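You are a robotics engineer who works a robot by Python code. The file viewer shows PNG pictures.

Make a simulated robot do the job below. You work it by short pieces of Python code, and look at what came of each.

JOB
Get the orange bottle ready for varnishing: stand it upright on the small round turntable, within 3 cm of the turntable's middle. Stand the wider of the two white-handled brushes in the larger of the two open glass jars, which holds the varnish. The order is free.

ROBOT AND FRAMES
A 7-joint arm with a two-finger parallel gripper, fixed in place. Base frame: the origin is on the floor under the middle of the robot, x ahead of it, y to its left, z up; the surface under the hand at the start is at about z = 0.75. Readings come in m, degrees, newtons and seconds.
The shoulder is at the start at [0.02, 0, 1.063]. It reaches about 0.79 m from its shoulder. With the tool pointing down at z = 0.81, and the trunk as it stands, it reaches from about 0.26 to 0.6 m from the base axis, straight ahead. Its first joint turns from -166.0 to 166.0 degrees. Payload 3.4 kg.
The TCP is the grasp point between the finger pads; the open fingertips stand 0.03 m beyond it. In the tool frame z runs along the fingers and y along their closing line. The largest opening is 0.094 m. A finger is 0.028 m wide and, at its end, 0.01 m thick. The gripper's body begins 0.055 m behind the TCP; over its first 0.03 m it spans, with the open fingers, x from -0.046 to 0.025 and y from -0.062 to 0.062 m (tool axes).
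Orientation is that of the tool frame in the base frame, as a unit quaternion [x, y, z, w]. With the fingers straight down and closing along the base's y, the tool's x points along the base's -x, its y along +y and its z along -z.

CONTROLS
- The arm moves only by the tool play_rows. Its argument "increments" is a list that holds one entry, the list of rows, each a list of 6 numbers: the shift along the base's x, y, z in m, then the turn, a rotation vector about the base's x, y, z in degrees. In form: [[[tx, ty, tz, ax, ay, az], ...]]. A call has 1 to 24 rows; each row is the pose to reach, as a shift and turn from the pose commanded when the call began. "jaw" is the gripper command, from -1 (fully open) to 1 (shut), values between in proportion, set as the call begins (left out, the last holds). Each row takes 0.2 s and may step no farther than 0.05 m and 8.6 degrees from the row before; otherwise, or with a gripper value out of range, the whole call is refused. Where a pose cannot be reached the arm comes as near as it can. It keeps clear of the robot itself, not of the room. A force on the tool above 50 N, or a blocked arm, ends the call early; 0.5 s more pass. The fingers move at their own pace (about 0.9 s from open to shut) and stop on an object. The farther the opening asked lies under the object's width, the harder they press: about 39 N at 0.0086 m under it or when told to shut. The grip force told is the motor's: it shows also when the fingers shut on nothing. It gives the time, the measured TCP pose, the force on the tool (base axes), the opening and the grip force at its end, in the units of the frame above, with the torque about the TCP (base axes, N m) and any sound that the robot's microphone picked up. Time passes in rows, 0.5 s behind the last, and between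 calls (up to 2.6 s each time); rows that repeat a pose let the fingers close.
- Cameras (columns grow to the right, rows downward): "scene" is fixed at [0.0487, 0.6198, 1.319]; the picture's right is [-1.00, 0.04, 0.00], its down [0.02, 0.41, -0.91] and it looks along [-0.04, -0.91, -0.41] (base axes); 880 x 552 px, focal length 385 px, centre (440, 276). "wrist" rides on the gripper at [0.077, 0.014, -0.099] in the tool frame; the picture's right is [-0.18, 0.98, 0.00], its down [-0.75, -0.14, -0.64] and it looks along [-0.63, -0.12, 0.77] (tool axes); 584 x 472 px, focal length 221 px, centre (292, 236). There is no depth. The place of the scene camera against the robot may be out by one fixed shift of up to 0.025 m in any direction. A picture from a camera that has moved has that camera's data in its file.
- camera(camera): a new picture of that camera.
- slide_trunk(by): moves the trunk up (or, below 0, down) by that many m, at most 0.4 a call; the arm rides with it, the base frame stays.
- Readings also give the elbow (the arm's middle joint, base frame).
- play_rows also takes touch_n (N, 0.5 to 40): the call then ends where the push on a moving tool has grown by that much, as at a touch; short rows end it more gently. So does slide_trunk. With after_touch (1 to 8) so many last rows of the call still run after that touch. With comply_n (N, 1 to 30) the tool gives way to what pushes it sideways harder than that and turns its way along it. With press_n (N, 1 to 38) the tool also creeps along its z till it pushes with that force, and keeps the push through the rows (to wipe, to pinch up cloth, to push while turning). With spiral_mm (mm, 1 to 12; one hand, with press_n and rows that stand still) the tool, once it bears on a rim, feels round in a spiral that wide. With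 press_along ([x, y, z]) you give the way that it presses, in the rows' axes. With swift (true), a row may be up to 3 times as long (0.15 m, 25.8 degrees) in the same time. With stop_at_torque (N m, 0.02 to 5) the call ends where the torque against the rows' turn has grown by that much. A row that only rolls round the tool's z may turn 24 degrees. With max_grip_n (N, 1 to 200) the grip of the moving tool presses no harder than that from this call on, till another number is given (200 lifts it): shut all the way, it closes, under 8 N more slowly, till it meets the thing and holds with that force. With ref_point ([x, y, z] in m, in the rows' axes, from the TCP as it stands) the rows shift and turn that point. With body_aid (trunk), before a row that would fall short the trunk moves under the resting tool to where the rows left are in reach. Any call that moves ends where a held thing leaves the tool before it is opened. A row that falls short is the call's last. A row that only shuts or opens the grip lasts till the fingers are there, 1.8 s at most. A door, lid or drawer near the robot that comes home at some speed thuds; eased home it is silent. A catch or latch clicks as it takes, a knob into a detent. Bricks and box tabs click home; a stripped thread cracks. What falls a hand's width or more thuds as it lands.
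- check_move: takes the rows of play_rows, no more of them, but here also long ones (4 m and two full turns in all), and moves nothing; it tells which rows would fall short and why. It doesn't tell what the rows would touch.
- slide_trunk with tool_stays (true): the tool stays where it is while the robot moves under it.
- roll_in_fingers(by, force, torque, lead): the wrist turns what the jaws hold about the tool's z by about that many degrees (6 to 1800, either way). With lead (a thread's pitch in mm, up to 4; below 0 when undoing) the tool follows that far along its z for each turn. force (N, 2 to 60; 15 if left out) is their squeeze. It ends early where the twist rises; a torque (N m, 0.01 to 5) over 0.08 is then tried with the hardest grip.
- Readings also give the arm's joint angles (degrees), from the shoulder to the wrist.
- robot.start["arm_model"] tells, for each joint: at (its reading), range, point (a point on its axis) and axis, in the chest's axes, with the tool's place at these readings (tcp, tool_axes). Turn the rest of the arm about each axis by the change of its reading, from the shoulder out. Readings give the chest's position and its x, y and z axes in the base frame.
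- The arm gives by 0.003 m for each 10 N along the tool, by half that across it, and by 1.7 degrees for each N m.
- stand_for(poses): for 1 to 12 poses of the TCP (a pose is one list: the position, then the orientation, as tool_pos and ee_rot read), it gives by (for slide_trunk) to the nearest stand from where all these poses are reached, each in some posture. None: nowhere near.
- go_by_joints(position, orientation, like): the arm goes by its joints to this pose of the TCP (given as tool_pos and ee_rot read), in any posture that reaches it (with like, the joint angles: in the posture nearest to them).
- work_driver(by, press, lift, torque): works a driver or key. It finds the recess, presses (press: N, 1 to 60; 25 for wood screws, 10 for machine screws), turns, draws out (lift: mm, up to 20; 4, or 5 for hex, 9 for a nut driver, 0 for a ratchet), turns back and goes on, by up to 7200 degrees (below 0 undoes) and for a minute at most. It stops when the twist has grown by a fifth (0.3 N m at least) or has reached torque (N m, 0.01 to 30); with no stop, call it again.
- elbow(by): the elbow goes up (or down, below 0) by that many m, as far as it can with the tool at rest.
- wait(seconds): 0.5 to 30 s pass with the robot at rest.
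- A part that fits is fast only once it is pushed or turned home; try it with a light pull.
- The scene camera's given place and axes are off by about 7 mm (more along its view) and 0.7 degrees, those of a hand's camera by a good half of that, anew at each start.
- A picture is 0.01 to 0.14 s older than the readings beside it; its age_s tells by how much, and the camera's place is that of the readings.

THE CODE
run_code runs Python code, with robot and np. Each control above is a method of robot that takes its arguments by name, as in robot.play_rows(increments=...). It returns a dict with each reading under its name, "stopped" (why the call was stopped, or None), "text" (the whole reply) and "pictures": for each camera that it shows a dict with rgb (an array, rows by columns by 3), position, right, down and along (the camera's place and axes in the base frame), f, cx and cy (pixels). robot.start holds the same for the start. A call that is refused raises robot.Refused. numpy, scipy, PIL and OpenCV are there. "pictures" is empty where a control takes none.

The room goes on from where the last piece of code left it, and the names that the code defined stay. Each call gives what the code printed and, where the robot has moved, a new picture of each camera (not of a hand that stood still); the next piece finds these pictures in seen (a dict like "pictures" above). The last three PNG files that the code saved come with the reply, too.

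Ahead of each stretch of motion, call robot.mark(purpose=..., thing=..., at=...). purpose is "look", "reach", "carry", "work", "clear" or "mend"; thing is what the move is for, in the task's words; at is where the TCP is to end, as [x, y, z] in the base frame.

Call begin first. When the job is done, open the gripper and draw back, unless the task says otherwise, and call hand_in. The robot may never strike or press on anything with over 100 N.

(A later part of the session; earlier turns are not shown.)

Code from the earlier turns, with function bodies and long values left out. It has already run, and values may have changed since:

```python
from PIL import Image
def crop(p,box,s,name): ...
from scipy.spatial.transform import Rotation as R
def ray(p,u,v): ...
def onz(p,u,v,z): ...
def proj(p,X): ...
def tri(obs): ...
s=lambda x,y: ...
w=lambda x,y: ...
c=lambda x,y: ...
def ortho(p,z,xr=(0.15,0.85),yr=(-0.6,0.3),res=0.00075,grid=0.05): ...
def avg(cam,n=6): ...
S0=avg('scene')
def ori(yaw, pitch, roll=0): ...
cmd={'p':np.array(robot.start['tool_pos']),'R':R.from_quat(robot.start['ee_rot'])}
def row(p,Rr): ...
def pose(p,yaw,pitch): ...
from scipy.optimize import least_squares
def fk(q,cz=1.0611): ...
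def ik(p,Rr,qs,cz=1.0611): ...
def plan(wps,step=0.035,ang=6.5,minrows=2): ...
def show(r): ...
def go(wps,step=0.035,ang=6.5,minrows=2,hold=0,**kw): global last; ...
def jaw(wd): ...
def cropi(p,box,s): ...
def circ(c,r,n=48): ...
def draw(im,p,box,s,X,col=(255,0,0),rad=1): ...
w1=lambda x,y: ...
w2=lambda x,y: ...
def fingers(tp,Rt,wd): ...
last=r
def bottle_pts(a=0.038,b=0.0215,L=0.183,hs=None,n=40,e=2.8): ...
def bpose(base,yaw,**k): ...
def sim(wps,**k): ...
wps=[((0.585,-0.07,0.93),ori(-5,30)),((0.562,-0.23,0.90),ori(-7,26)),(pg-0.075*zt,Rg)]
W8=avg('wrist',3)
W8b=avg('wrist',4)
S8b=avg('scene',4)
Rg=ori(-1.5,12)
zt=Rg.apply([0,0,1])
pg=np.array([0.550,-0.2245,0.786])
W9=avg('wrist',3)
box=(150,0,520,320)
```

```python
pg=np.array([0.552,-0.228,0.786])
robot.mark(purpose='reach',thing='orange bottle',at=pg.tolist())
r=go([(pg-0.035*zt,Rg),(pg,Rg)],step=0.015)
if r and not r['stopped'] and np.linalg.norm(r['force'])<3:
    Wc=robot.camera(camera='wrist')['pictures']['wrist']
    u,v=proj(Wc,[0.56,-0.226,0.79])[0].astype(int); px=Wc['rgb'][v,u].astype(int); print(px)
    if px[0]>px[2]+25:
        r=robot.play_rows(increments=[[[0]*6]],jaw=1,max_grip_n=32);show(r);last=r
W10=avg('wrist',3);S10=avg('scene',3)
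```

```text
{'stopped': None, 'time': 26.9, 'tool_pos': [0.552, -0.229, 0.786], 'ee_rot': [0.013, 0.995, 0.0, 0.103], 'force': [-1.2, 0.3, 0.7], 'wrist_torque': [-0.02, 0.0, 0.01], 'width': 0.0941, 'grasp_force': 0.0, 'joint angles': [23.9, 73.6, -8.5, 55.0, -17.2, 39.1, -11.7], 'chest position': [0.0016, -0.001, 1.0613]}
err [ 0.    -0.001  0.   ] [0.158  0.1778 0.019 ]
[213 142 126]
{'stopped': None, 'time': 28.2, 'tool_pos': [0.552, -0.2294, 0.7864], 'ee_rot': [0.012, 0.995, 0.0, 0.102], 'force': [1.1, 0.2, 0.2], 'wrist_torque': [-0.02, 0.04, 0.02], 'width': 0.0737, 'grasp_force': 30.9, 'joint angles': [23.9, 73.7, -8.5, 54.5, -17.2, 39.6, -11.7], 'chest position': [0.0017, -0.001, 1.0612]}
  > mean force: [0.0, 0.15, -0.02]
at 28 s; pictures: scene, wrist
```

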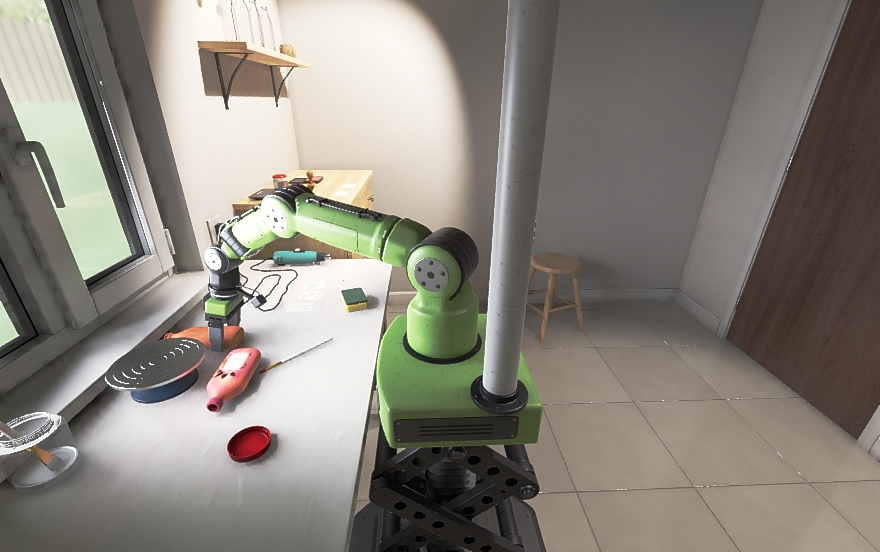

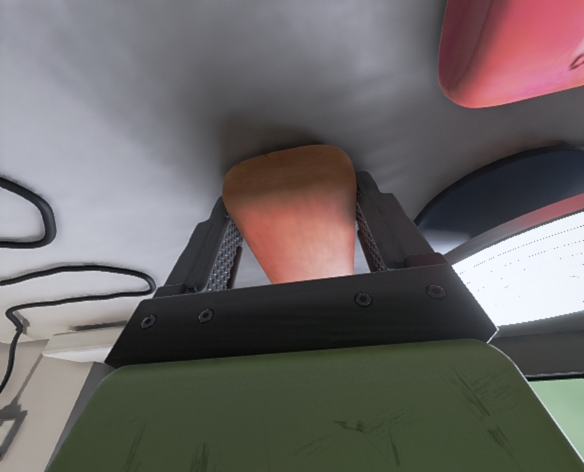

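```python
p1=np.array([0.385,-0.267,0.7865])
robot.mark(purpose='carry',thing='orange bottle',at=p1.tolist())
r=go([((0.535,-0.247,0.802),ori(-1.2,12)),((0.41,-0.266,0.802),ori(0,12)),(p1,ori(0,12))],step=0.02)
W11=avg('wrist',3);S11=avg('scene',3)
Image.fromarray(cropi(S11,(160,260,380,420),5)).save('a.png')
```

```text
{'stopped': None, 'time': 30.8, 'tool_pos': [0.3842, -0.269, 0.789], 'ee_rot': [0.0, 0.994, 0.001, 0.105], 'force': [0.4, 0.3, -1.7], 'wrist_torque': [0.02, 0.05, 0.02], 'width': 0.0737, 'grasp_force': 31.1, 'joint angles': [29.7, 58.0, -21.3, 100.4, -26.4, 12.0, -31.9], 'chest position': [0.0011, -0.0012, 1.0611]}
err [-0.0008 -0.002   0.0025] [ 0.114 -0.06   0.012]
at 31 s; pictures: scene, wrist, a.png
```

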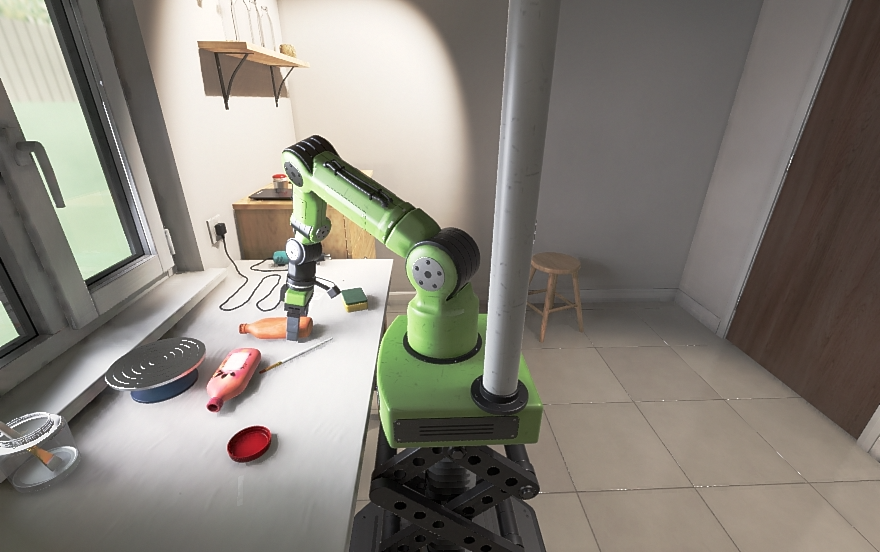

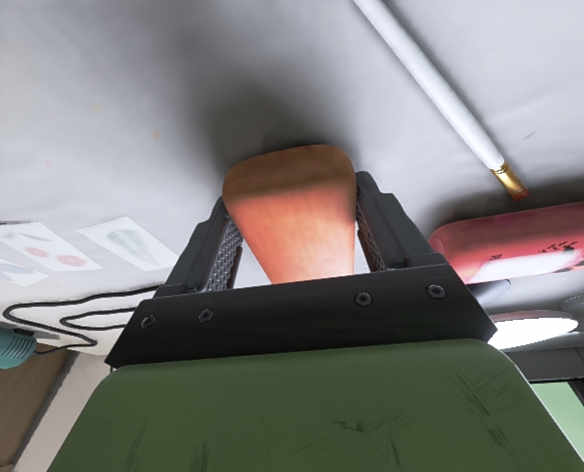

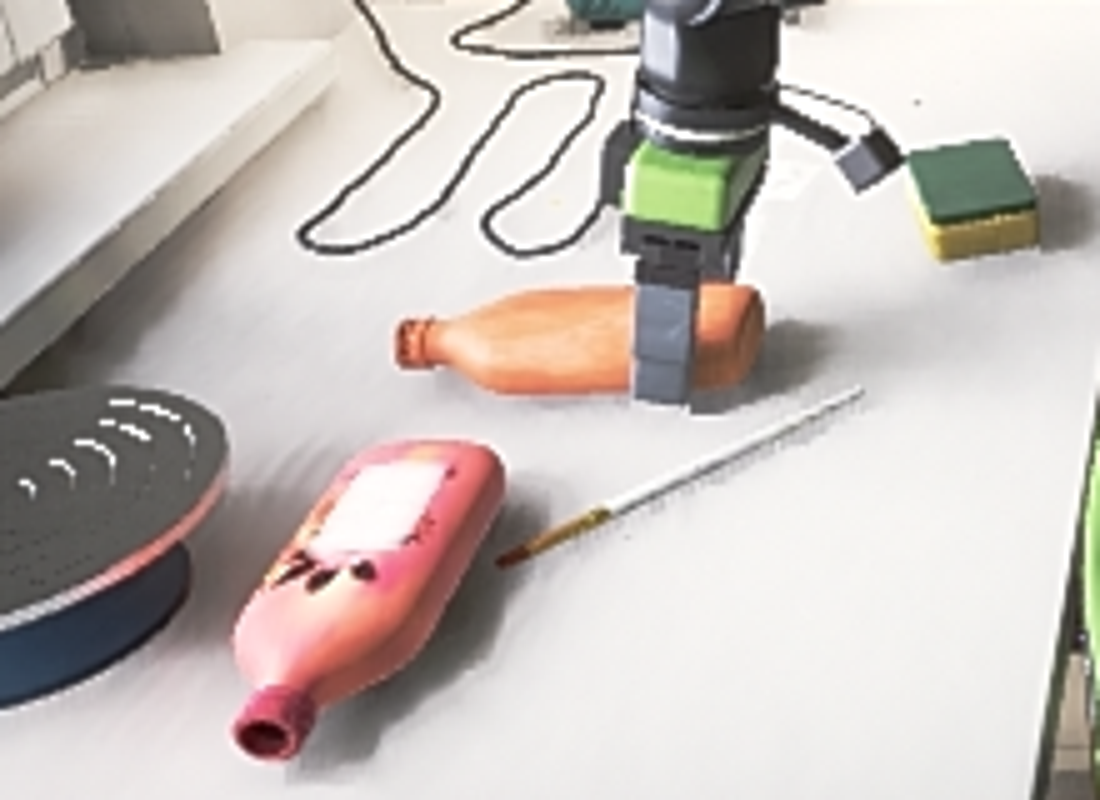

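```python
r=go([(p1+[0,0,-0.0025],ori(0,12))],step=0.005)
p2=np.array([0.448,-0.268,0.7865]);R2=ori(0,-18)
robot.mark(purpose='reach',thing='orange bottle',at=p2.tolist())
rows=[[0]*6]*2+plan([((0.405,-0.268,0.792),ori(0,3)),((0.435,-0.268,0.792),ori(0,-12)),(p2,R2)],step=0.015,ang=3.5).tolist()
print(robot.check_move(increments=[rows])['text'])
r=robot.play_rows(increments=[rows],jaw=-1);show(r);last=r
if not r['stopped']: cmd['p']=p2;cmd['R']=R2
W12=avg('wrist',3);S12=avg('scene',3)
Image.fromarray(cropi(S12,(160,260,380,420),5)).save('a.png')
box=(150,0,450,320)
Image.fromarray(draw(cropi(W12,box,3),W12,box,3,bpose((0.353,-0.267,0.771),0,a=0.0372,b=0.021,L=0.177),(0,0,255),2)).save('b.png')
```

```text
{'stopped': None, 'time': 31.4, 'tool_pos': [0.3836, -0.2679, 0.7872], 'ee_rot': [0.0, 0.994, 0.002, 0.105], 'force': [0.8, -0.2, 0.4], 'wrist_torque': [0.0, 0.11, -0.02], 'width': 0.0737, 'grasp_force': 30.6, 'joint angles': [29.9, 58.5, -21.2, 100.1, -26.4, 11.9, -31.9], 'chest position': [0.001, -0.0011, 1.0611]}
err [-0.0014 -0.0009  0.0032] [ 0.228 -0.06   0.024]
every row is in reach
{'stopped': None, 'time': 34.7, 'tool_pos': [0.4479, -0.2689, 0.7894], 'ee_rot': [0.0, 0.988, 0.002, -0.156], 'force': [0.4, 0.4, -0.2], 'wrist_torque': [-0.01, -0.03, 0.01], 'width': 0.0937, 'grasp_force': 0.0, 'joint angles': [26.7, 79.4, -13.3, 41.7, -15.9, 74.2, -16.3], 'chest position': [0.0014, -0.0011, 1.0611]}
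at 35 s; pictures: scene, wrist, a.png, b.png
```

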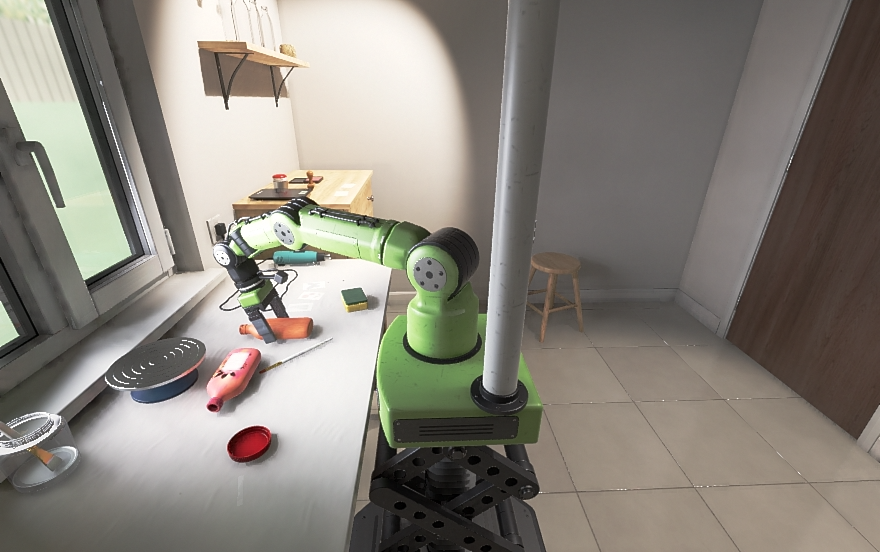

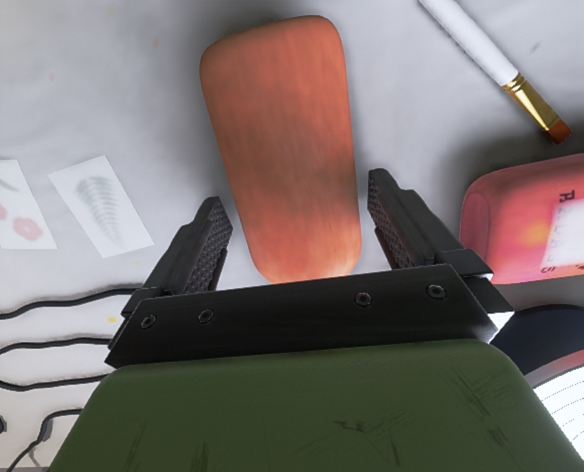

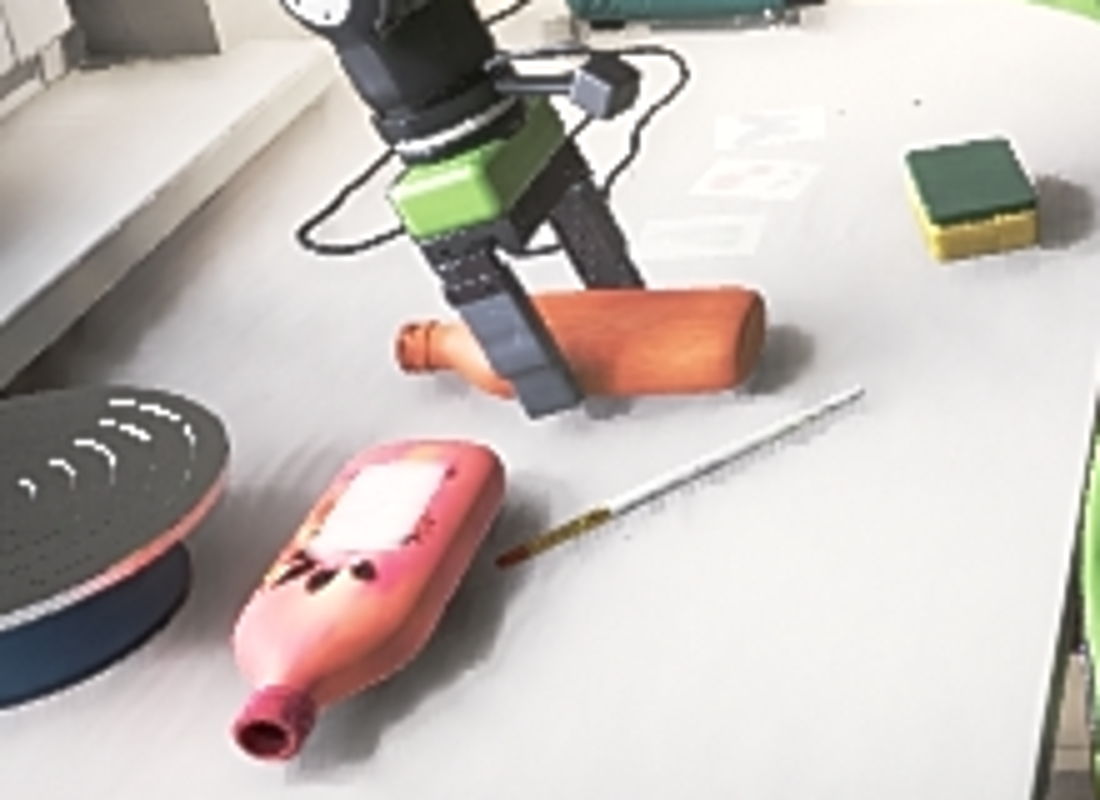

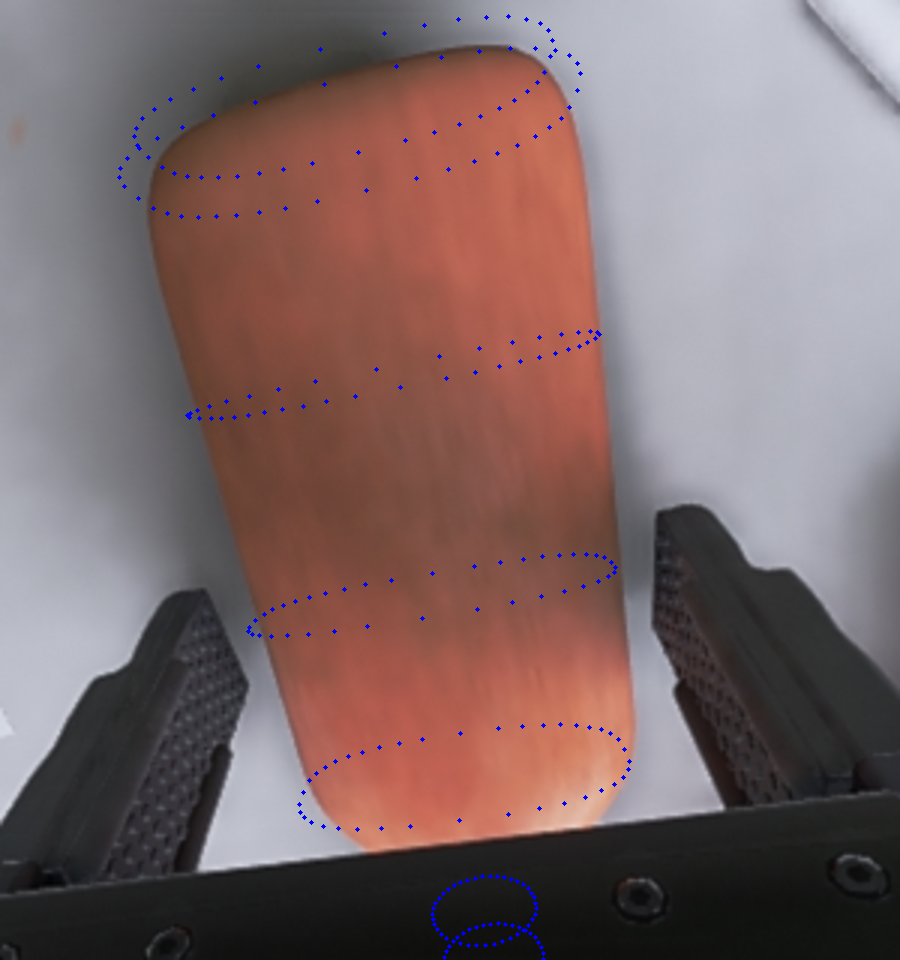

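```python
r=go([(p2+[0,0,-0.002],R2)],hold=2,jaw=1,max_grip_n=32)
W13=avg('wrist',3);S13=avg('scene',3)
tp=np.array(last['tool_pos']);Rt=R.from_quat(last['ee_rot'])
baseT=Rt.inv().apply(np.array([0.356,tp[1],0.771])-tp); axT=Rt.inv().apply([1,0,0]);print(baseT,axT)
Rp=ori(-7.5,72); TT=np.array([0.617,-0.080,0.812])
pp=TT-Rp.apply(baseT);print(pp,Rp.apply(axT))
wps=[((0.452,-0.262,0.855),ori(-4,-8)),((0.525,-0.185,0.945),ori(-17,30)),(pp+[0,0,0.028],Rp)]
sim(wps,step=0.03,ang=6)
print(robot.check_move(increments=[plan(wps,step=0.03,ang=6).tolist()])['text'])
```

```text
{'stopped': None, 'time': 35.9, 'tool_pos': [0.4489, -0.2688, 0.789], 'ee_rot': [0.0, 0.988, 0.001, -0.157], 'force': [-0.5, 0.1, 0.4], 'wrist_torque': [-0.04, -0.05, 0.0], 'width': 0.0735, 'grasp_force': 30.9, 'joint angles': [26.5, 79.8, -13.4, 41.1, -15.6, 74.6, -16.3], 'chest position': [0.0013, -0.001, 1.0611]}
  > mean force: [0.1, 0.16, 0.2]
err [ 0.0009 -0.0008  0.0045] [ 0.1131  0.0584 -0.0179]
[ 0.0827 -0.0001  0.0459] [-0.9507  0.0003 -0.31  ]
[ 0.5991 -0.0776  0.9049] [-0.001   0.0004  1.    ]
[ 0.448 -0.268  0.803] [ 26.  76. -14.  47. -16.  71. -16.] 0.0
[ 0.45  -0.265  0.834] [ 26.  68. -14.  55. -18.  66. -15.] 0.0
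[ 0.452 -0.262  0.857] [ 26.  63. -14.  62. -18.  61. -14.] 0.0
[ 0.457 -0.256  0.876] [ 26.  58. -14.  69. -18.  55. -12.] 0.0
[ 0.466 -0.247  0.895] [ 24.  53. -14.  75. -17.  49. -10.] 0.0
[ 0.478 -0.235  0.911] [ 23.  49. -13.  80. -16.  43.  -8.] 0.0
[ 0.49  -0.223  0.926] [ 21.  46. -13.  85. -14.  36.  -5.] 0.0
[ 0.504 -0.209  0.937] [ 19.  43. -12.  89. -12.  28.  -3.] 0.0
[ 0.516 -0.195  0.943] [ 17.  41. -12.  93. -11.  20.  -1.] 0.0
[ 0.527 -0.182  0.945] [ 15.  40. -11.  97. -10.  12.   0.] 0.0
[ 0.537 -0.169  0.945] [ 14.  40. -10. 101.  -9.   3.   1.] 0.0
[ 0.548 -0.156  0.945] [ 12.  40.  -9. 104.  -8.  -6.   2.] 0.0
[ 0.558 -0.142  0.944] [ 11.  41.  -9. 107.  -7. -16.   2.] 0.0
[ 0.568 -0.127  0.943] [  9.  43.  -8. 109.  -6. -25.   3.] 0.0
[ 0.578 -0.112  0.941] [  7.  45.  -7. 110.  -5. -34.   3.] 0.0
[ 0.587 -0.097  0.938] [  6.  48.  -6. 110.  -3. -43.   3.] 0.0
[ 0.595 -0.084  0.935] [  5.  51.  -6. 110.  -3. -50.   2.] 0.0
[ 0.599 -0.078  0.933] [  4.  52.  -6. 110.  -3. -54.   2.] 0.0
every row is in reach
at 36 s; pictures: scene, wrist
```

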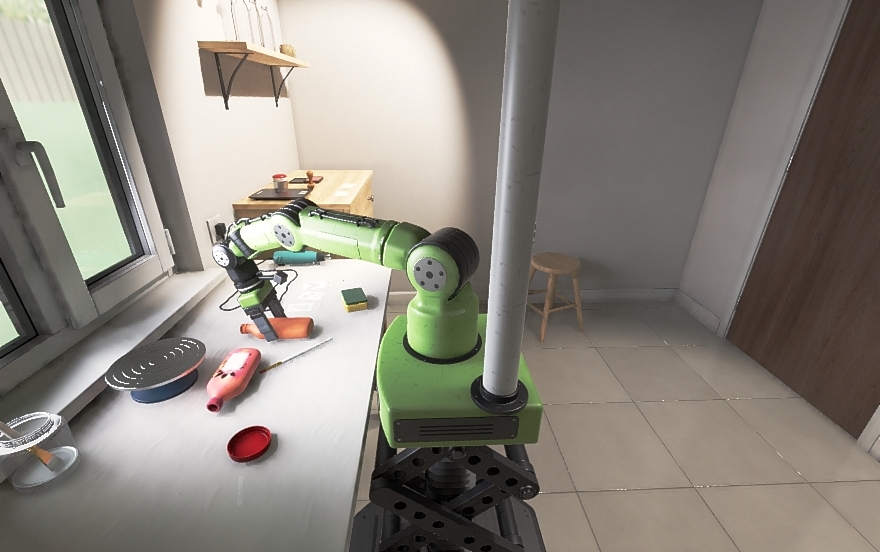

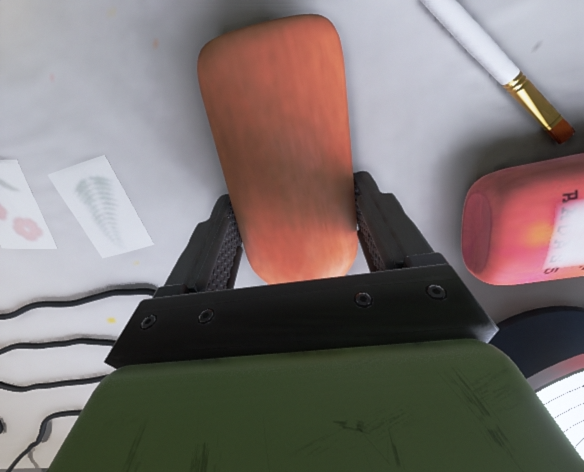

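```python
robot.mark(purpose='carry',thing='orange bottle',at=pp.tolist())
r=go(wps,step=0.03,ang=6)
W14=avg('wrist',3);S14=avg('scene',4)
tp=np.array(last['tool_pos']);Rt=R.from_quat(last['ee_rot'])
RbT=R.from_quat([0.0, 0.988, 0.001, -0.157]).inv()
def held(tp,Rt): return tp+Rt.apply(baseT+RbT.apply(bottle_pts(a=0.037,b=0.0205,L=0.178)))
box=(70,250,270,410)
im=cropi(S14,box,5);im2=draw(im.copy(),S14,box,5,held(tp,Rt),(0,0,255));draw(im2,S14,box,5,np.vstack([circ(TT,0.088),circ(TT,0.014)]))
Image.fromarray(np.vstack([im,im2])).save('a.png')
Image.fromarray(np.hstack([cropi(W13,(170,0,420,320),3),cropi(W14,(170,0,420,320),3)])).save('b.png')
```

```text
{'stopped': None, 'time': 40.5, 'tool_pos': [0.5992, -0.0788, 0.935], 'ee_rot': [0.055, 0.808, -0.037, 0.585], 'force': [-0.9, -0.2, -1.8], 'wrist_torque': [0.0, 0.05, -0.02], 'width': 0.0735, 'grasp_force': 31.4, 'joint angles': [4.2, 52.0, -5.9, 109.7, -2.8, -53.5, 2.4], 'chest position': [0.0027, -0.0001, 1.0616]}
err [ 0.0001 -0.0012  0.0021] [ 0.2863  0.1714 -0.0986]
at 41 s; pictures: scene, wrist, a.png, b.png
```

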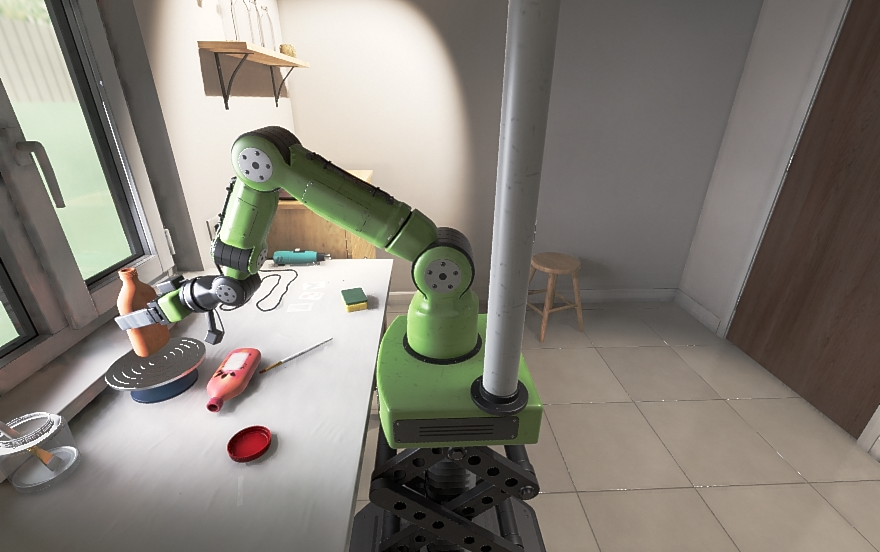

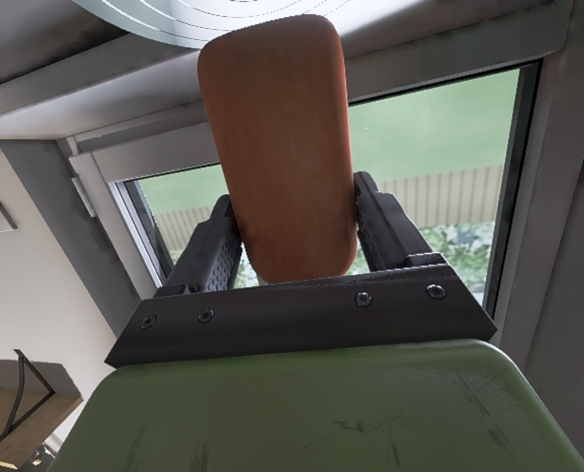

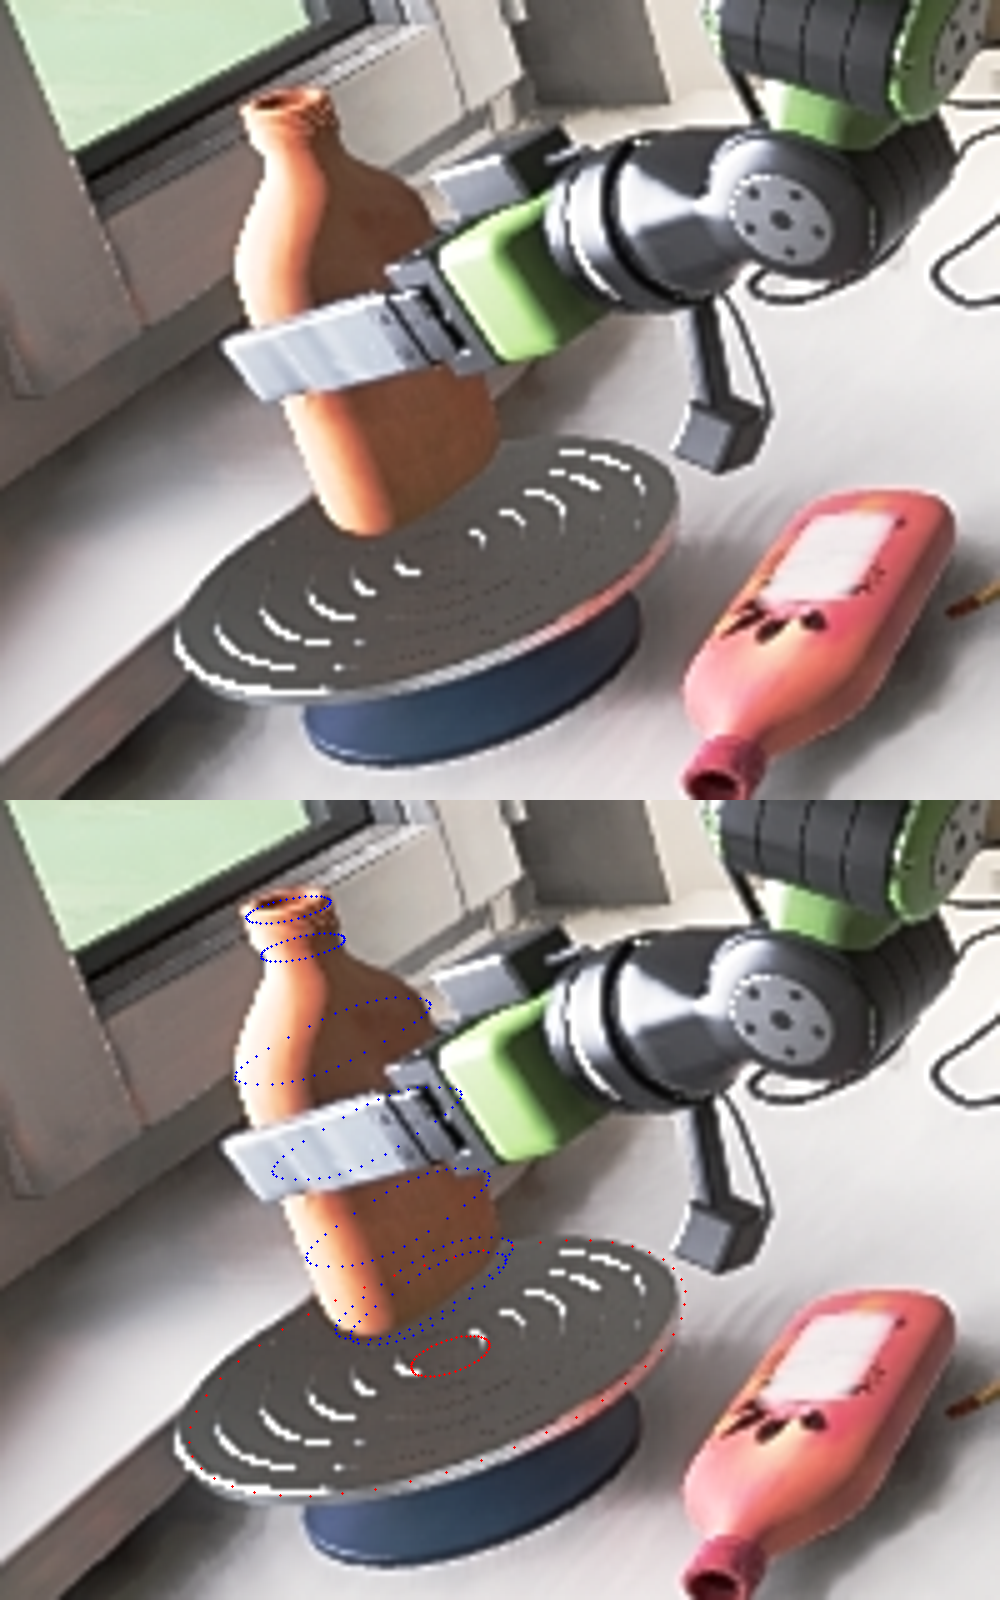

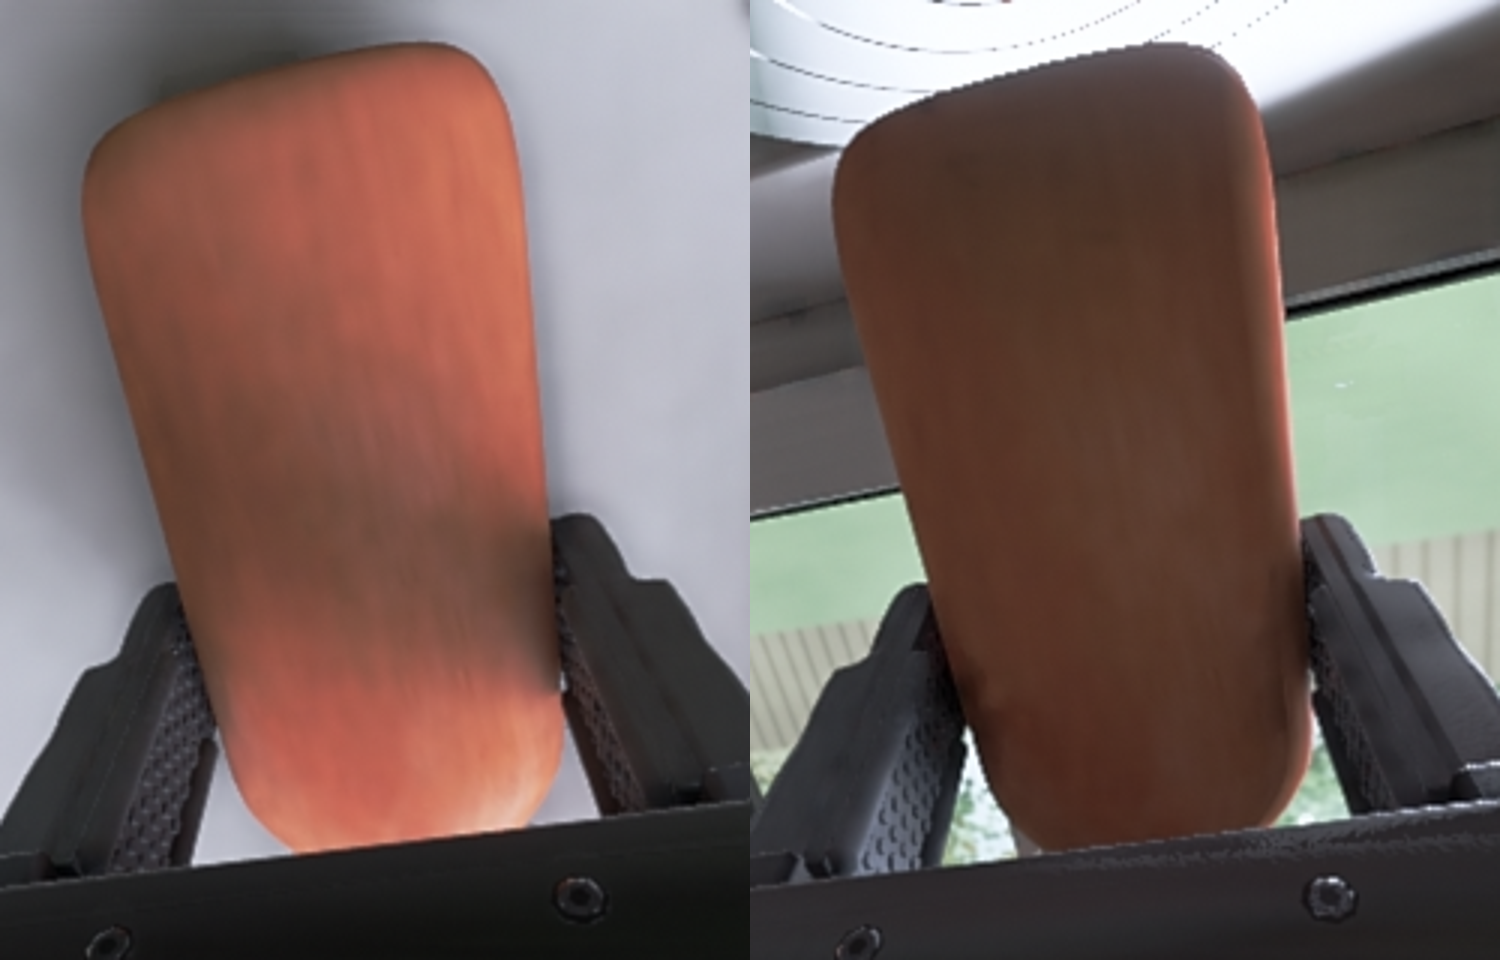

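```python
dz=np.r_[0.005,0.010,0.015,0.019,np.arange(0.022,0.0401,0.0015)]
rows=[[0.001*min(1,d/0.015),0.0015*min(1,d/0.015),-d,0,0,0] for d in dz]
r=robot.play_rows(increments=[rows],touch_n=2.5);show(r);last=r
cmd['p']=np.array(r['tool_pos']);cmd['R']=R.from_quat(r['ee_rot'])
W15=avg('wrist',3);S15=avg('scene',3)
Image.fromarray(cropi(S15,(70,250,270,410),5)).save('a.png')
```

```text
{'stopped': "stopped in row 12: the force on the tool changed by as much as was asked; the commanded pose now lies on the row's line, as far along as the tool got", 'time': 43.4, 'tool_pos': [0.6002, -0.0772, 0.9071], 'ee_rot': [0.055, 0.808, -0.038, 0.585], 'force': [-0.8, -0.3, -2.3], 'wrist_torque': [0.0, 0.01, 0.01], 'width': 0.0735, 'grasp_force': 31.0, 'joint angles': [4.1, 56.8, -5.4, 108.2, -1.8, -56.9, 3.1], 'chest position': [0.0027, -0.0001, 1.0616]}
  > stopped in row 12: the force on the tool changed by as much as was asked; the commanded pose now lies on the row's line, as far along as the tool got
at 43 s; pictures: scene, wrist, a.png
```

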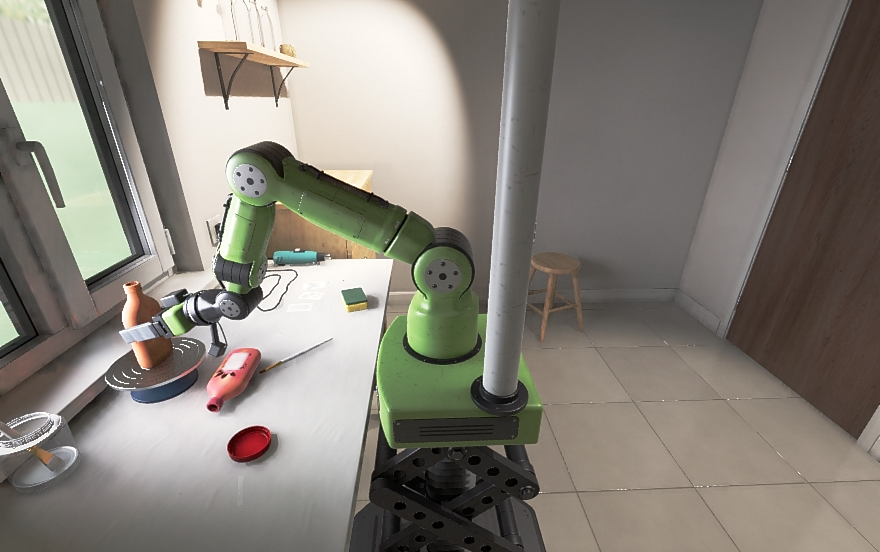

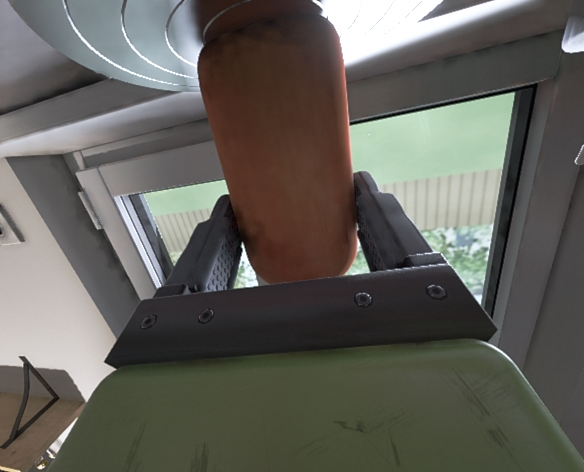

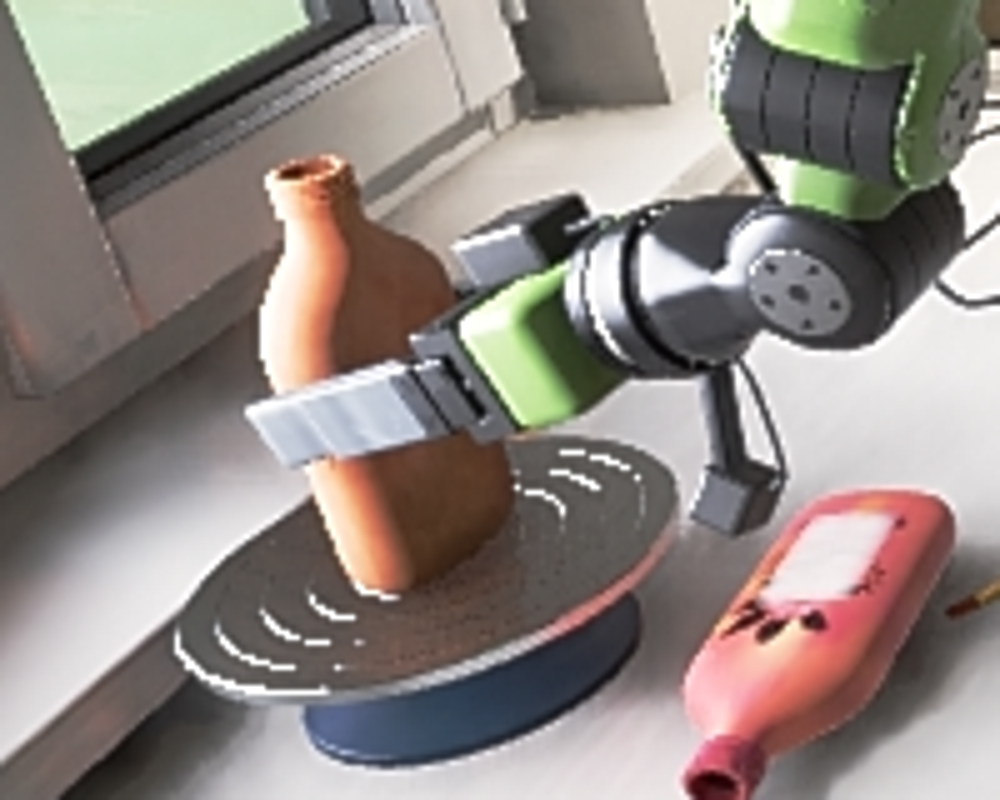

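```python
r=robot.play_rows(increments=[[[0,0,-0.001,0,0,0]]+[[0,0,-0.002,0,0,0]]*3]);show(r);last=r
cmd['p']=cmd['p']+[0,0,-0.002]
```

```text
{'stopped': None, 'time': 44.2, 'tool_pos': [0.6, -0.0774, 0.9071], 'ee_rot': [0.055, 0.806, -0.038, 0.588], 'force': [0.0, 0.4, 5.7], 'wrist_torque': [0.0, 0.05, -0.01], 'width': 0.0735, 'grasp_force': 31.0, 'joint angles': [4.2, 57.0, -5.5, 108.0, -2.1, -57.2, 3.0], 'chest position': [0.0004, 0.0016, 1.0621]}
  > mean force: [-0.51, 0.6, 5.14]
at 44 s; pictures: scene, wrist
```

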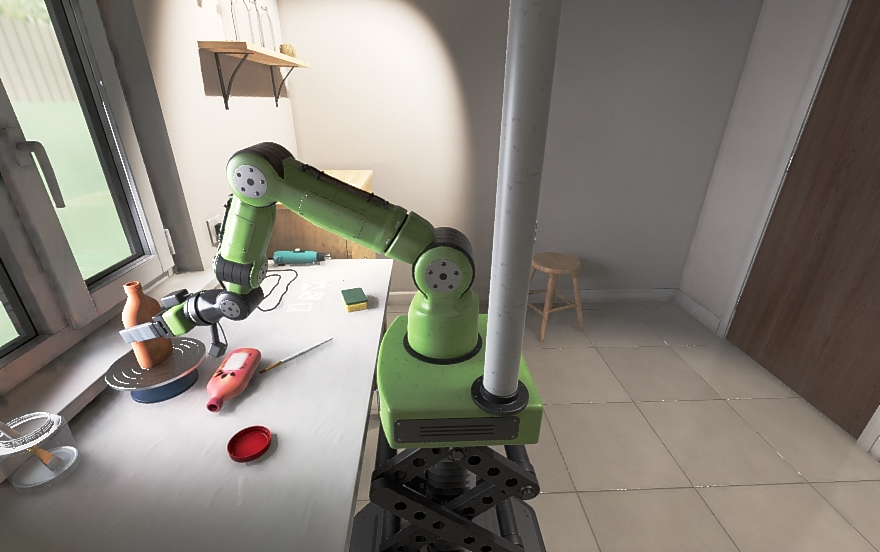

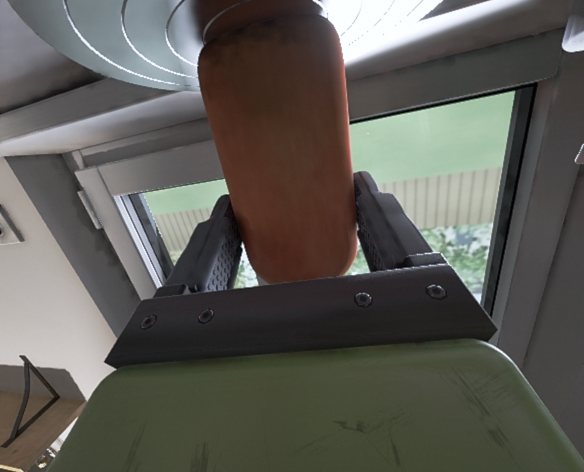

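```python
zt=Rp.apply([0,0,1]); pa=cmd['p']-0.06*zt; pb=cmd['p']-0.13*zt+[0,0,0.03]
robot.mark(purpose='clear',thing='orange bottle',at=pb.tolist())
r=robot.play_rows(increments=[[[0]*6]],jaw=-1);show(r);last=r
if r['width']>0.09:
    r=go([(pa,Rp),(pb,ori(-7.5,50))],step=0.02,ang=5)
W16=avg('wrist',3);S16=avg('scene',4)
box=(0,250,400,510)
Image.fromarray(np.vstack([cropi(S0,box,3),cropi(S16,box,3)])).save('a.png')
Image.fromarray(cropi(W16,(120,0,584,300),3)).save('b.png')
```

```text
{'stopped': None, 'time': 45.9, 'tool_pos': [0.5996, -0.078, 0.9079], 'ee_rot': [0.055, 0.808, -0.039, 0.585], 'force': [0.9, 1.1, -0.1], 'wrist_torque': [-0.01, -0.05, -0.03], 'width': 0.0937, 'grasp_force': 0.1, 'joint angles': [4.2, 56.6, -5.5, 108.2, -2.0, -56.7, 3.0], 'chest position': [0.001, 0.0014, 1.0622]}
  > mean force: [0.18, -0.25, -0.77]
{'stopped': None, 'time': 48.1, 'tool_pos': [0.4757, -0.0641, 0.9752], 'ee_rot': [0.057, 0.903, -0.027, 0.425], 'force': [0.5, 0.9, 0.4], 'wrist_torque': [-0.02, -0.01, -0.04], 'width': 0.0937, 'grasp_force': 0.0, 'joint angles': [3.4, 27.1, -8.0, 131.7, -5.6, -29.0, -2.0], 'chest position': [0.0009, 0.0017, 1.0615]}
err [-0.0019 -0.003  -0.0001] [-0.0702 -0.4038  0.2679]
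at 48 s; pictures: scene, wrist, a.png, b.png
```

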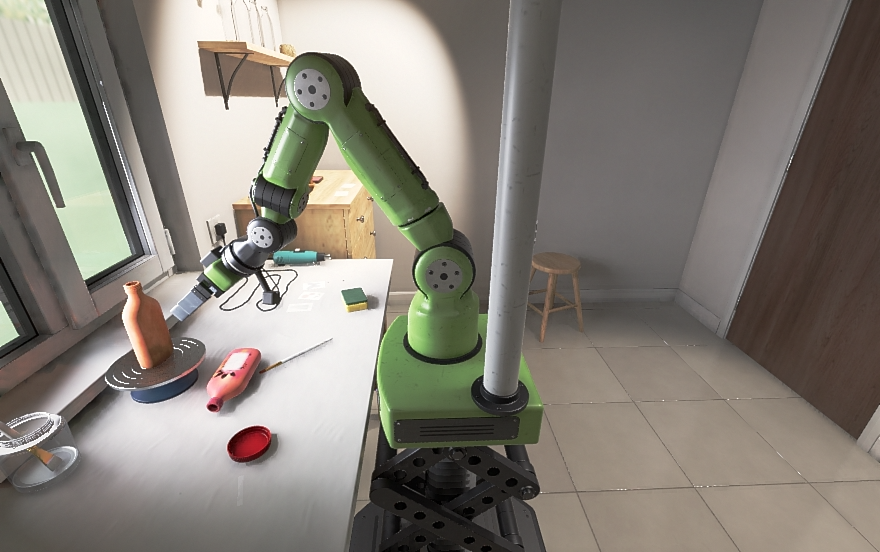

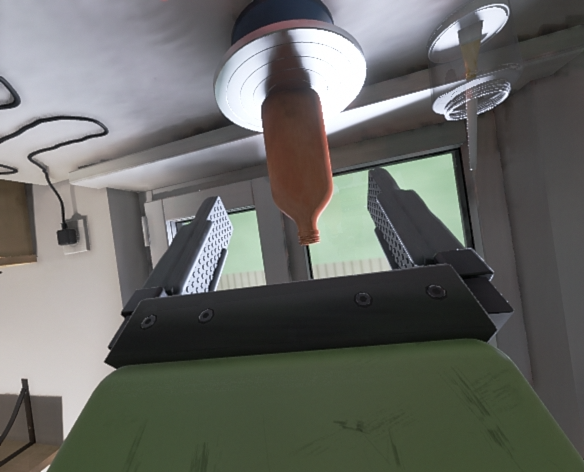

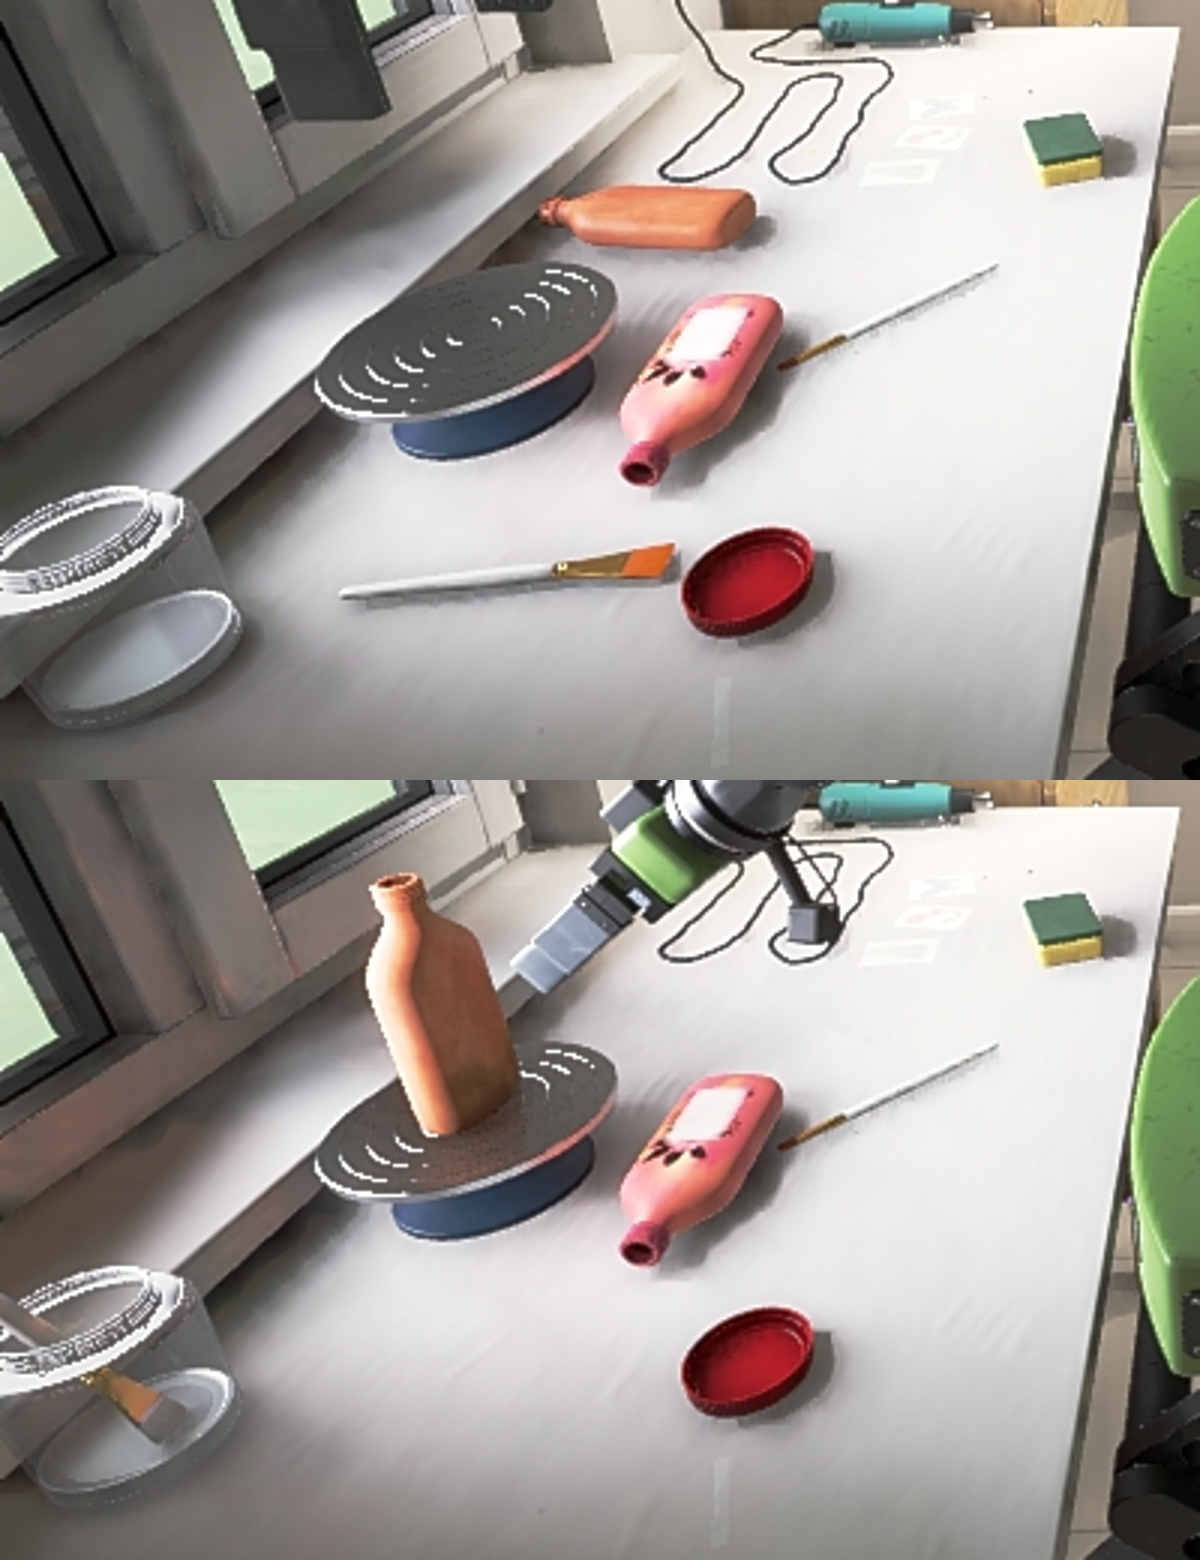

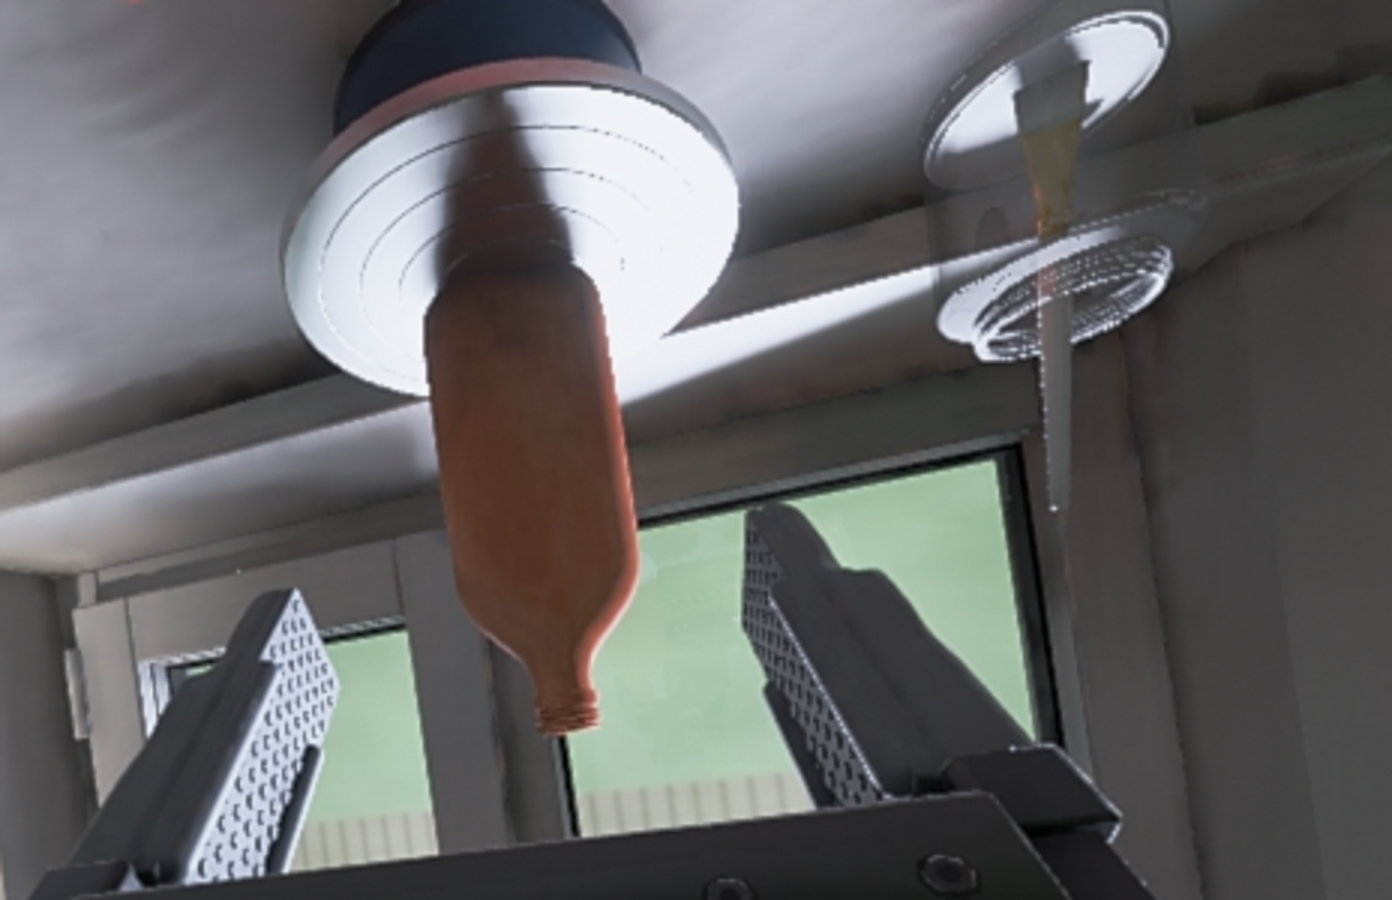

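```python
m,e=tri([(W16,120+568/3,730/3),(S16,394/3+1,250+(883-780)/3+1.3)])
E=np.array([onz(W16,120+u/3,v/3,0.813) for u,v in [(285,275),(330,175),(440,102),(560,83),(680,108),(738,205),(690,312),(340,368),(420,395)]])
f=least_squares(lambda x:np.linalg.norm(E[:,:2]-x[:2],axis=1)-x[2],[0.6,-0.08,0.09]).x
print('mouth',m,e,'plate',f,'offset',np.linalg.norm(m[:2]-f[:2]))
```

```text
mouth [ 0.6166 -0.0789  0.9904] [0.0014, 0.0014] plate [ 0.6158 -0.0752  0.0869] offset 0.003774561272667959
at 48 s; pictures: none, as the robot has not moved
```

Request:
hand_in()

```text
Handed in.
```

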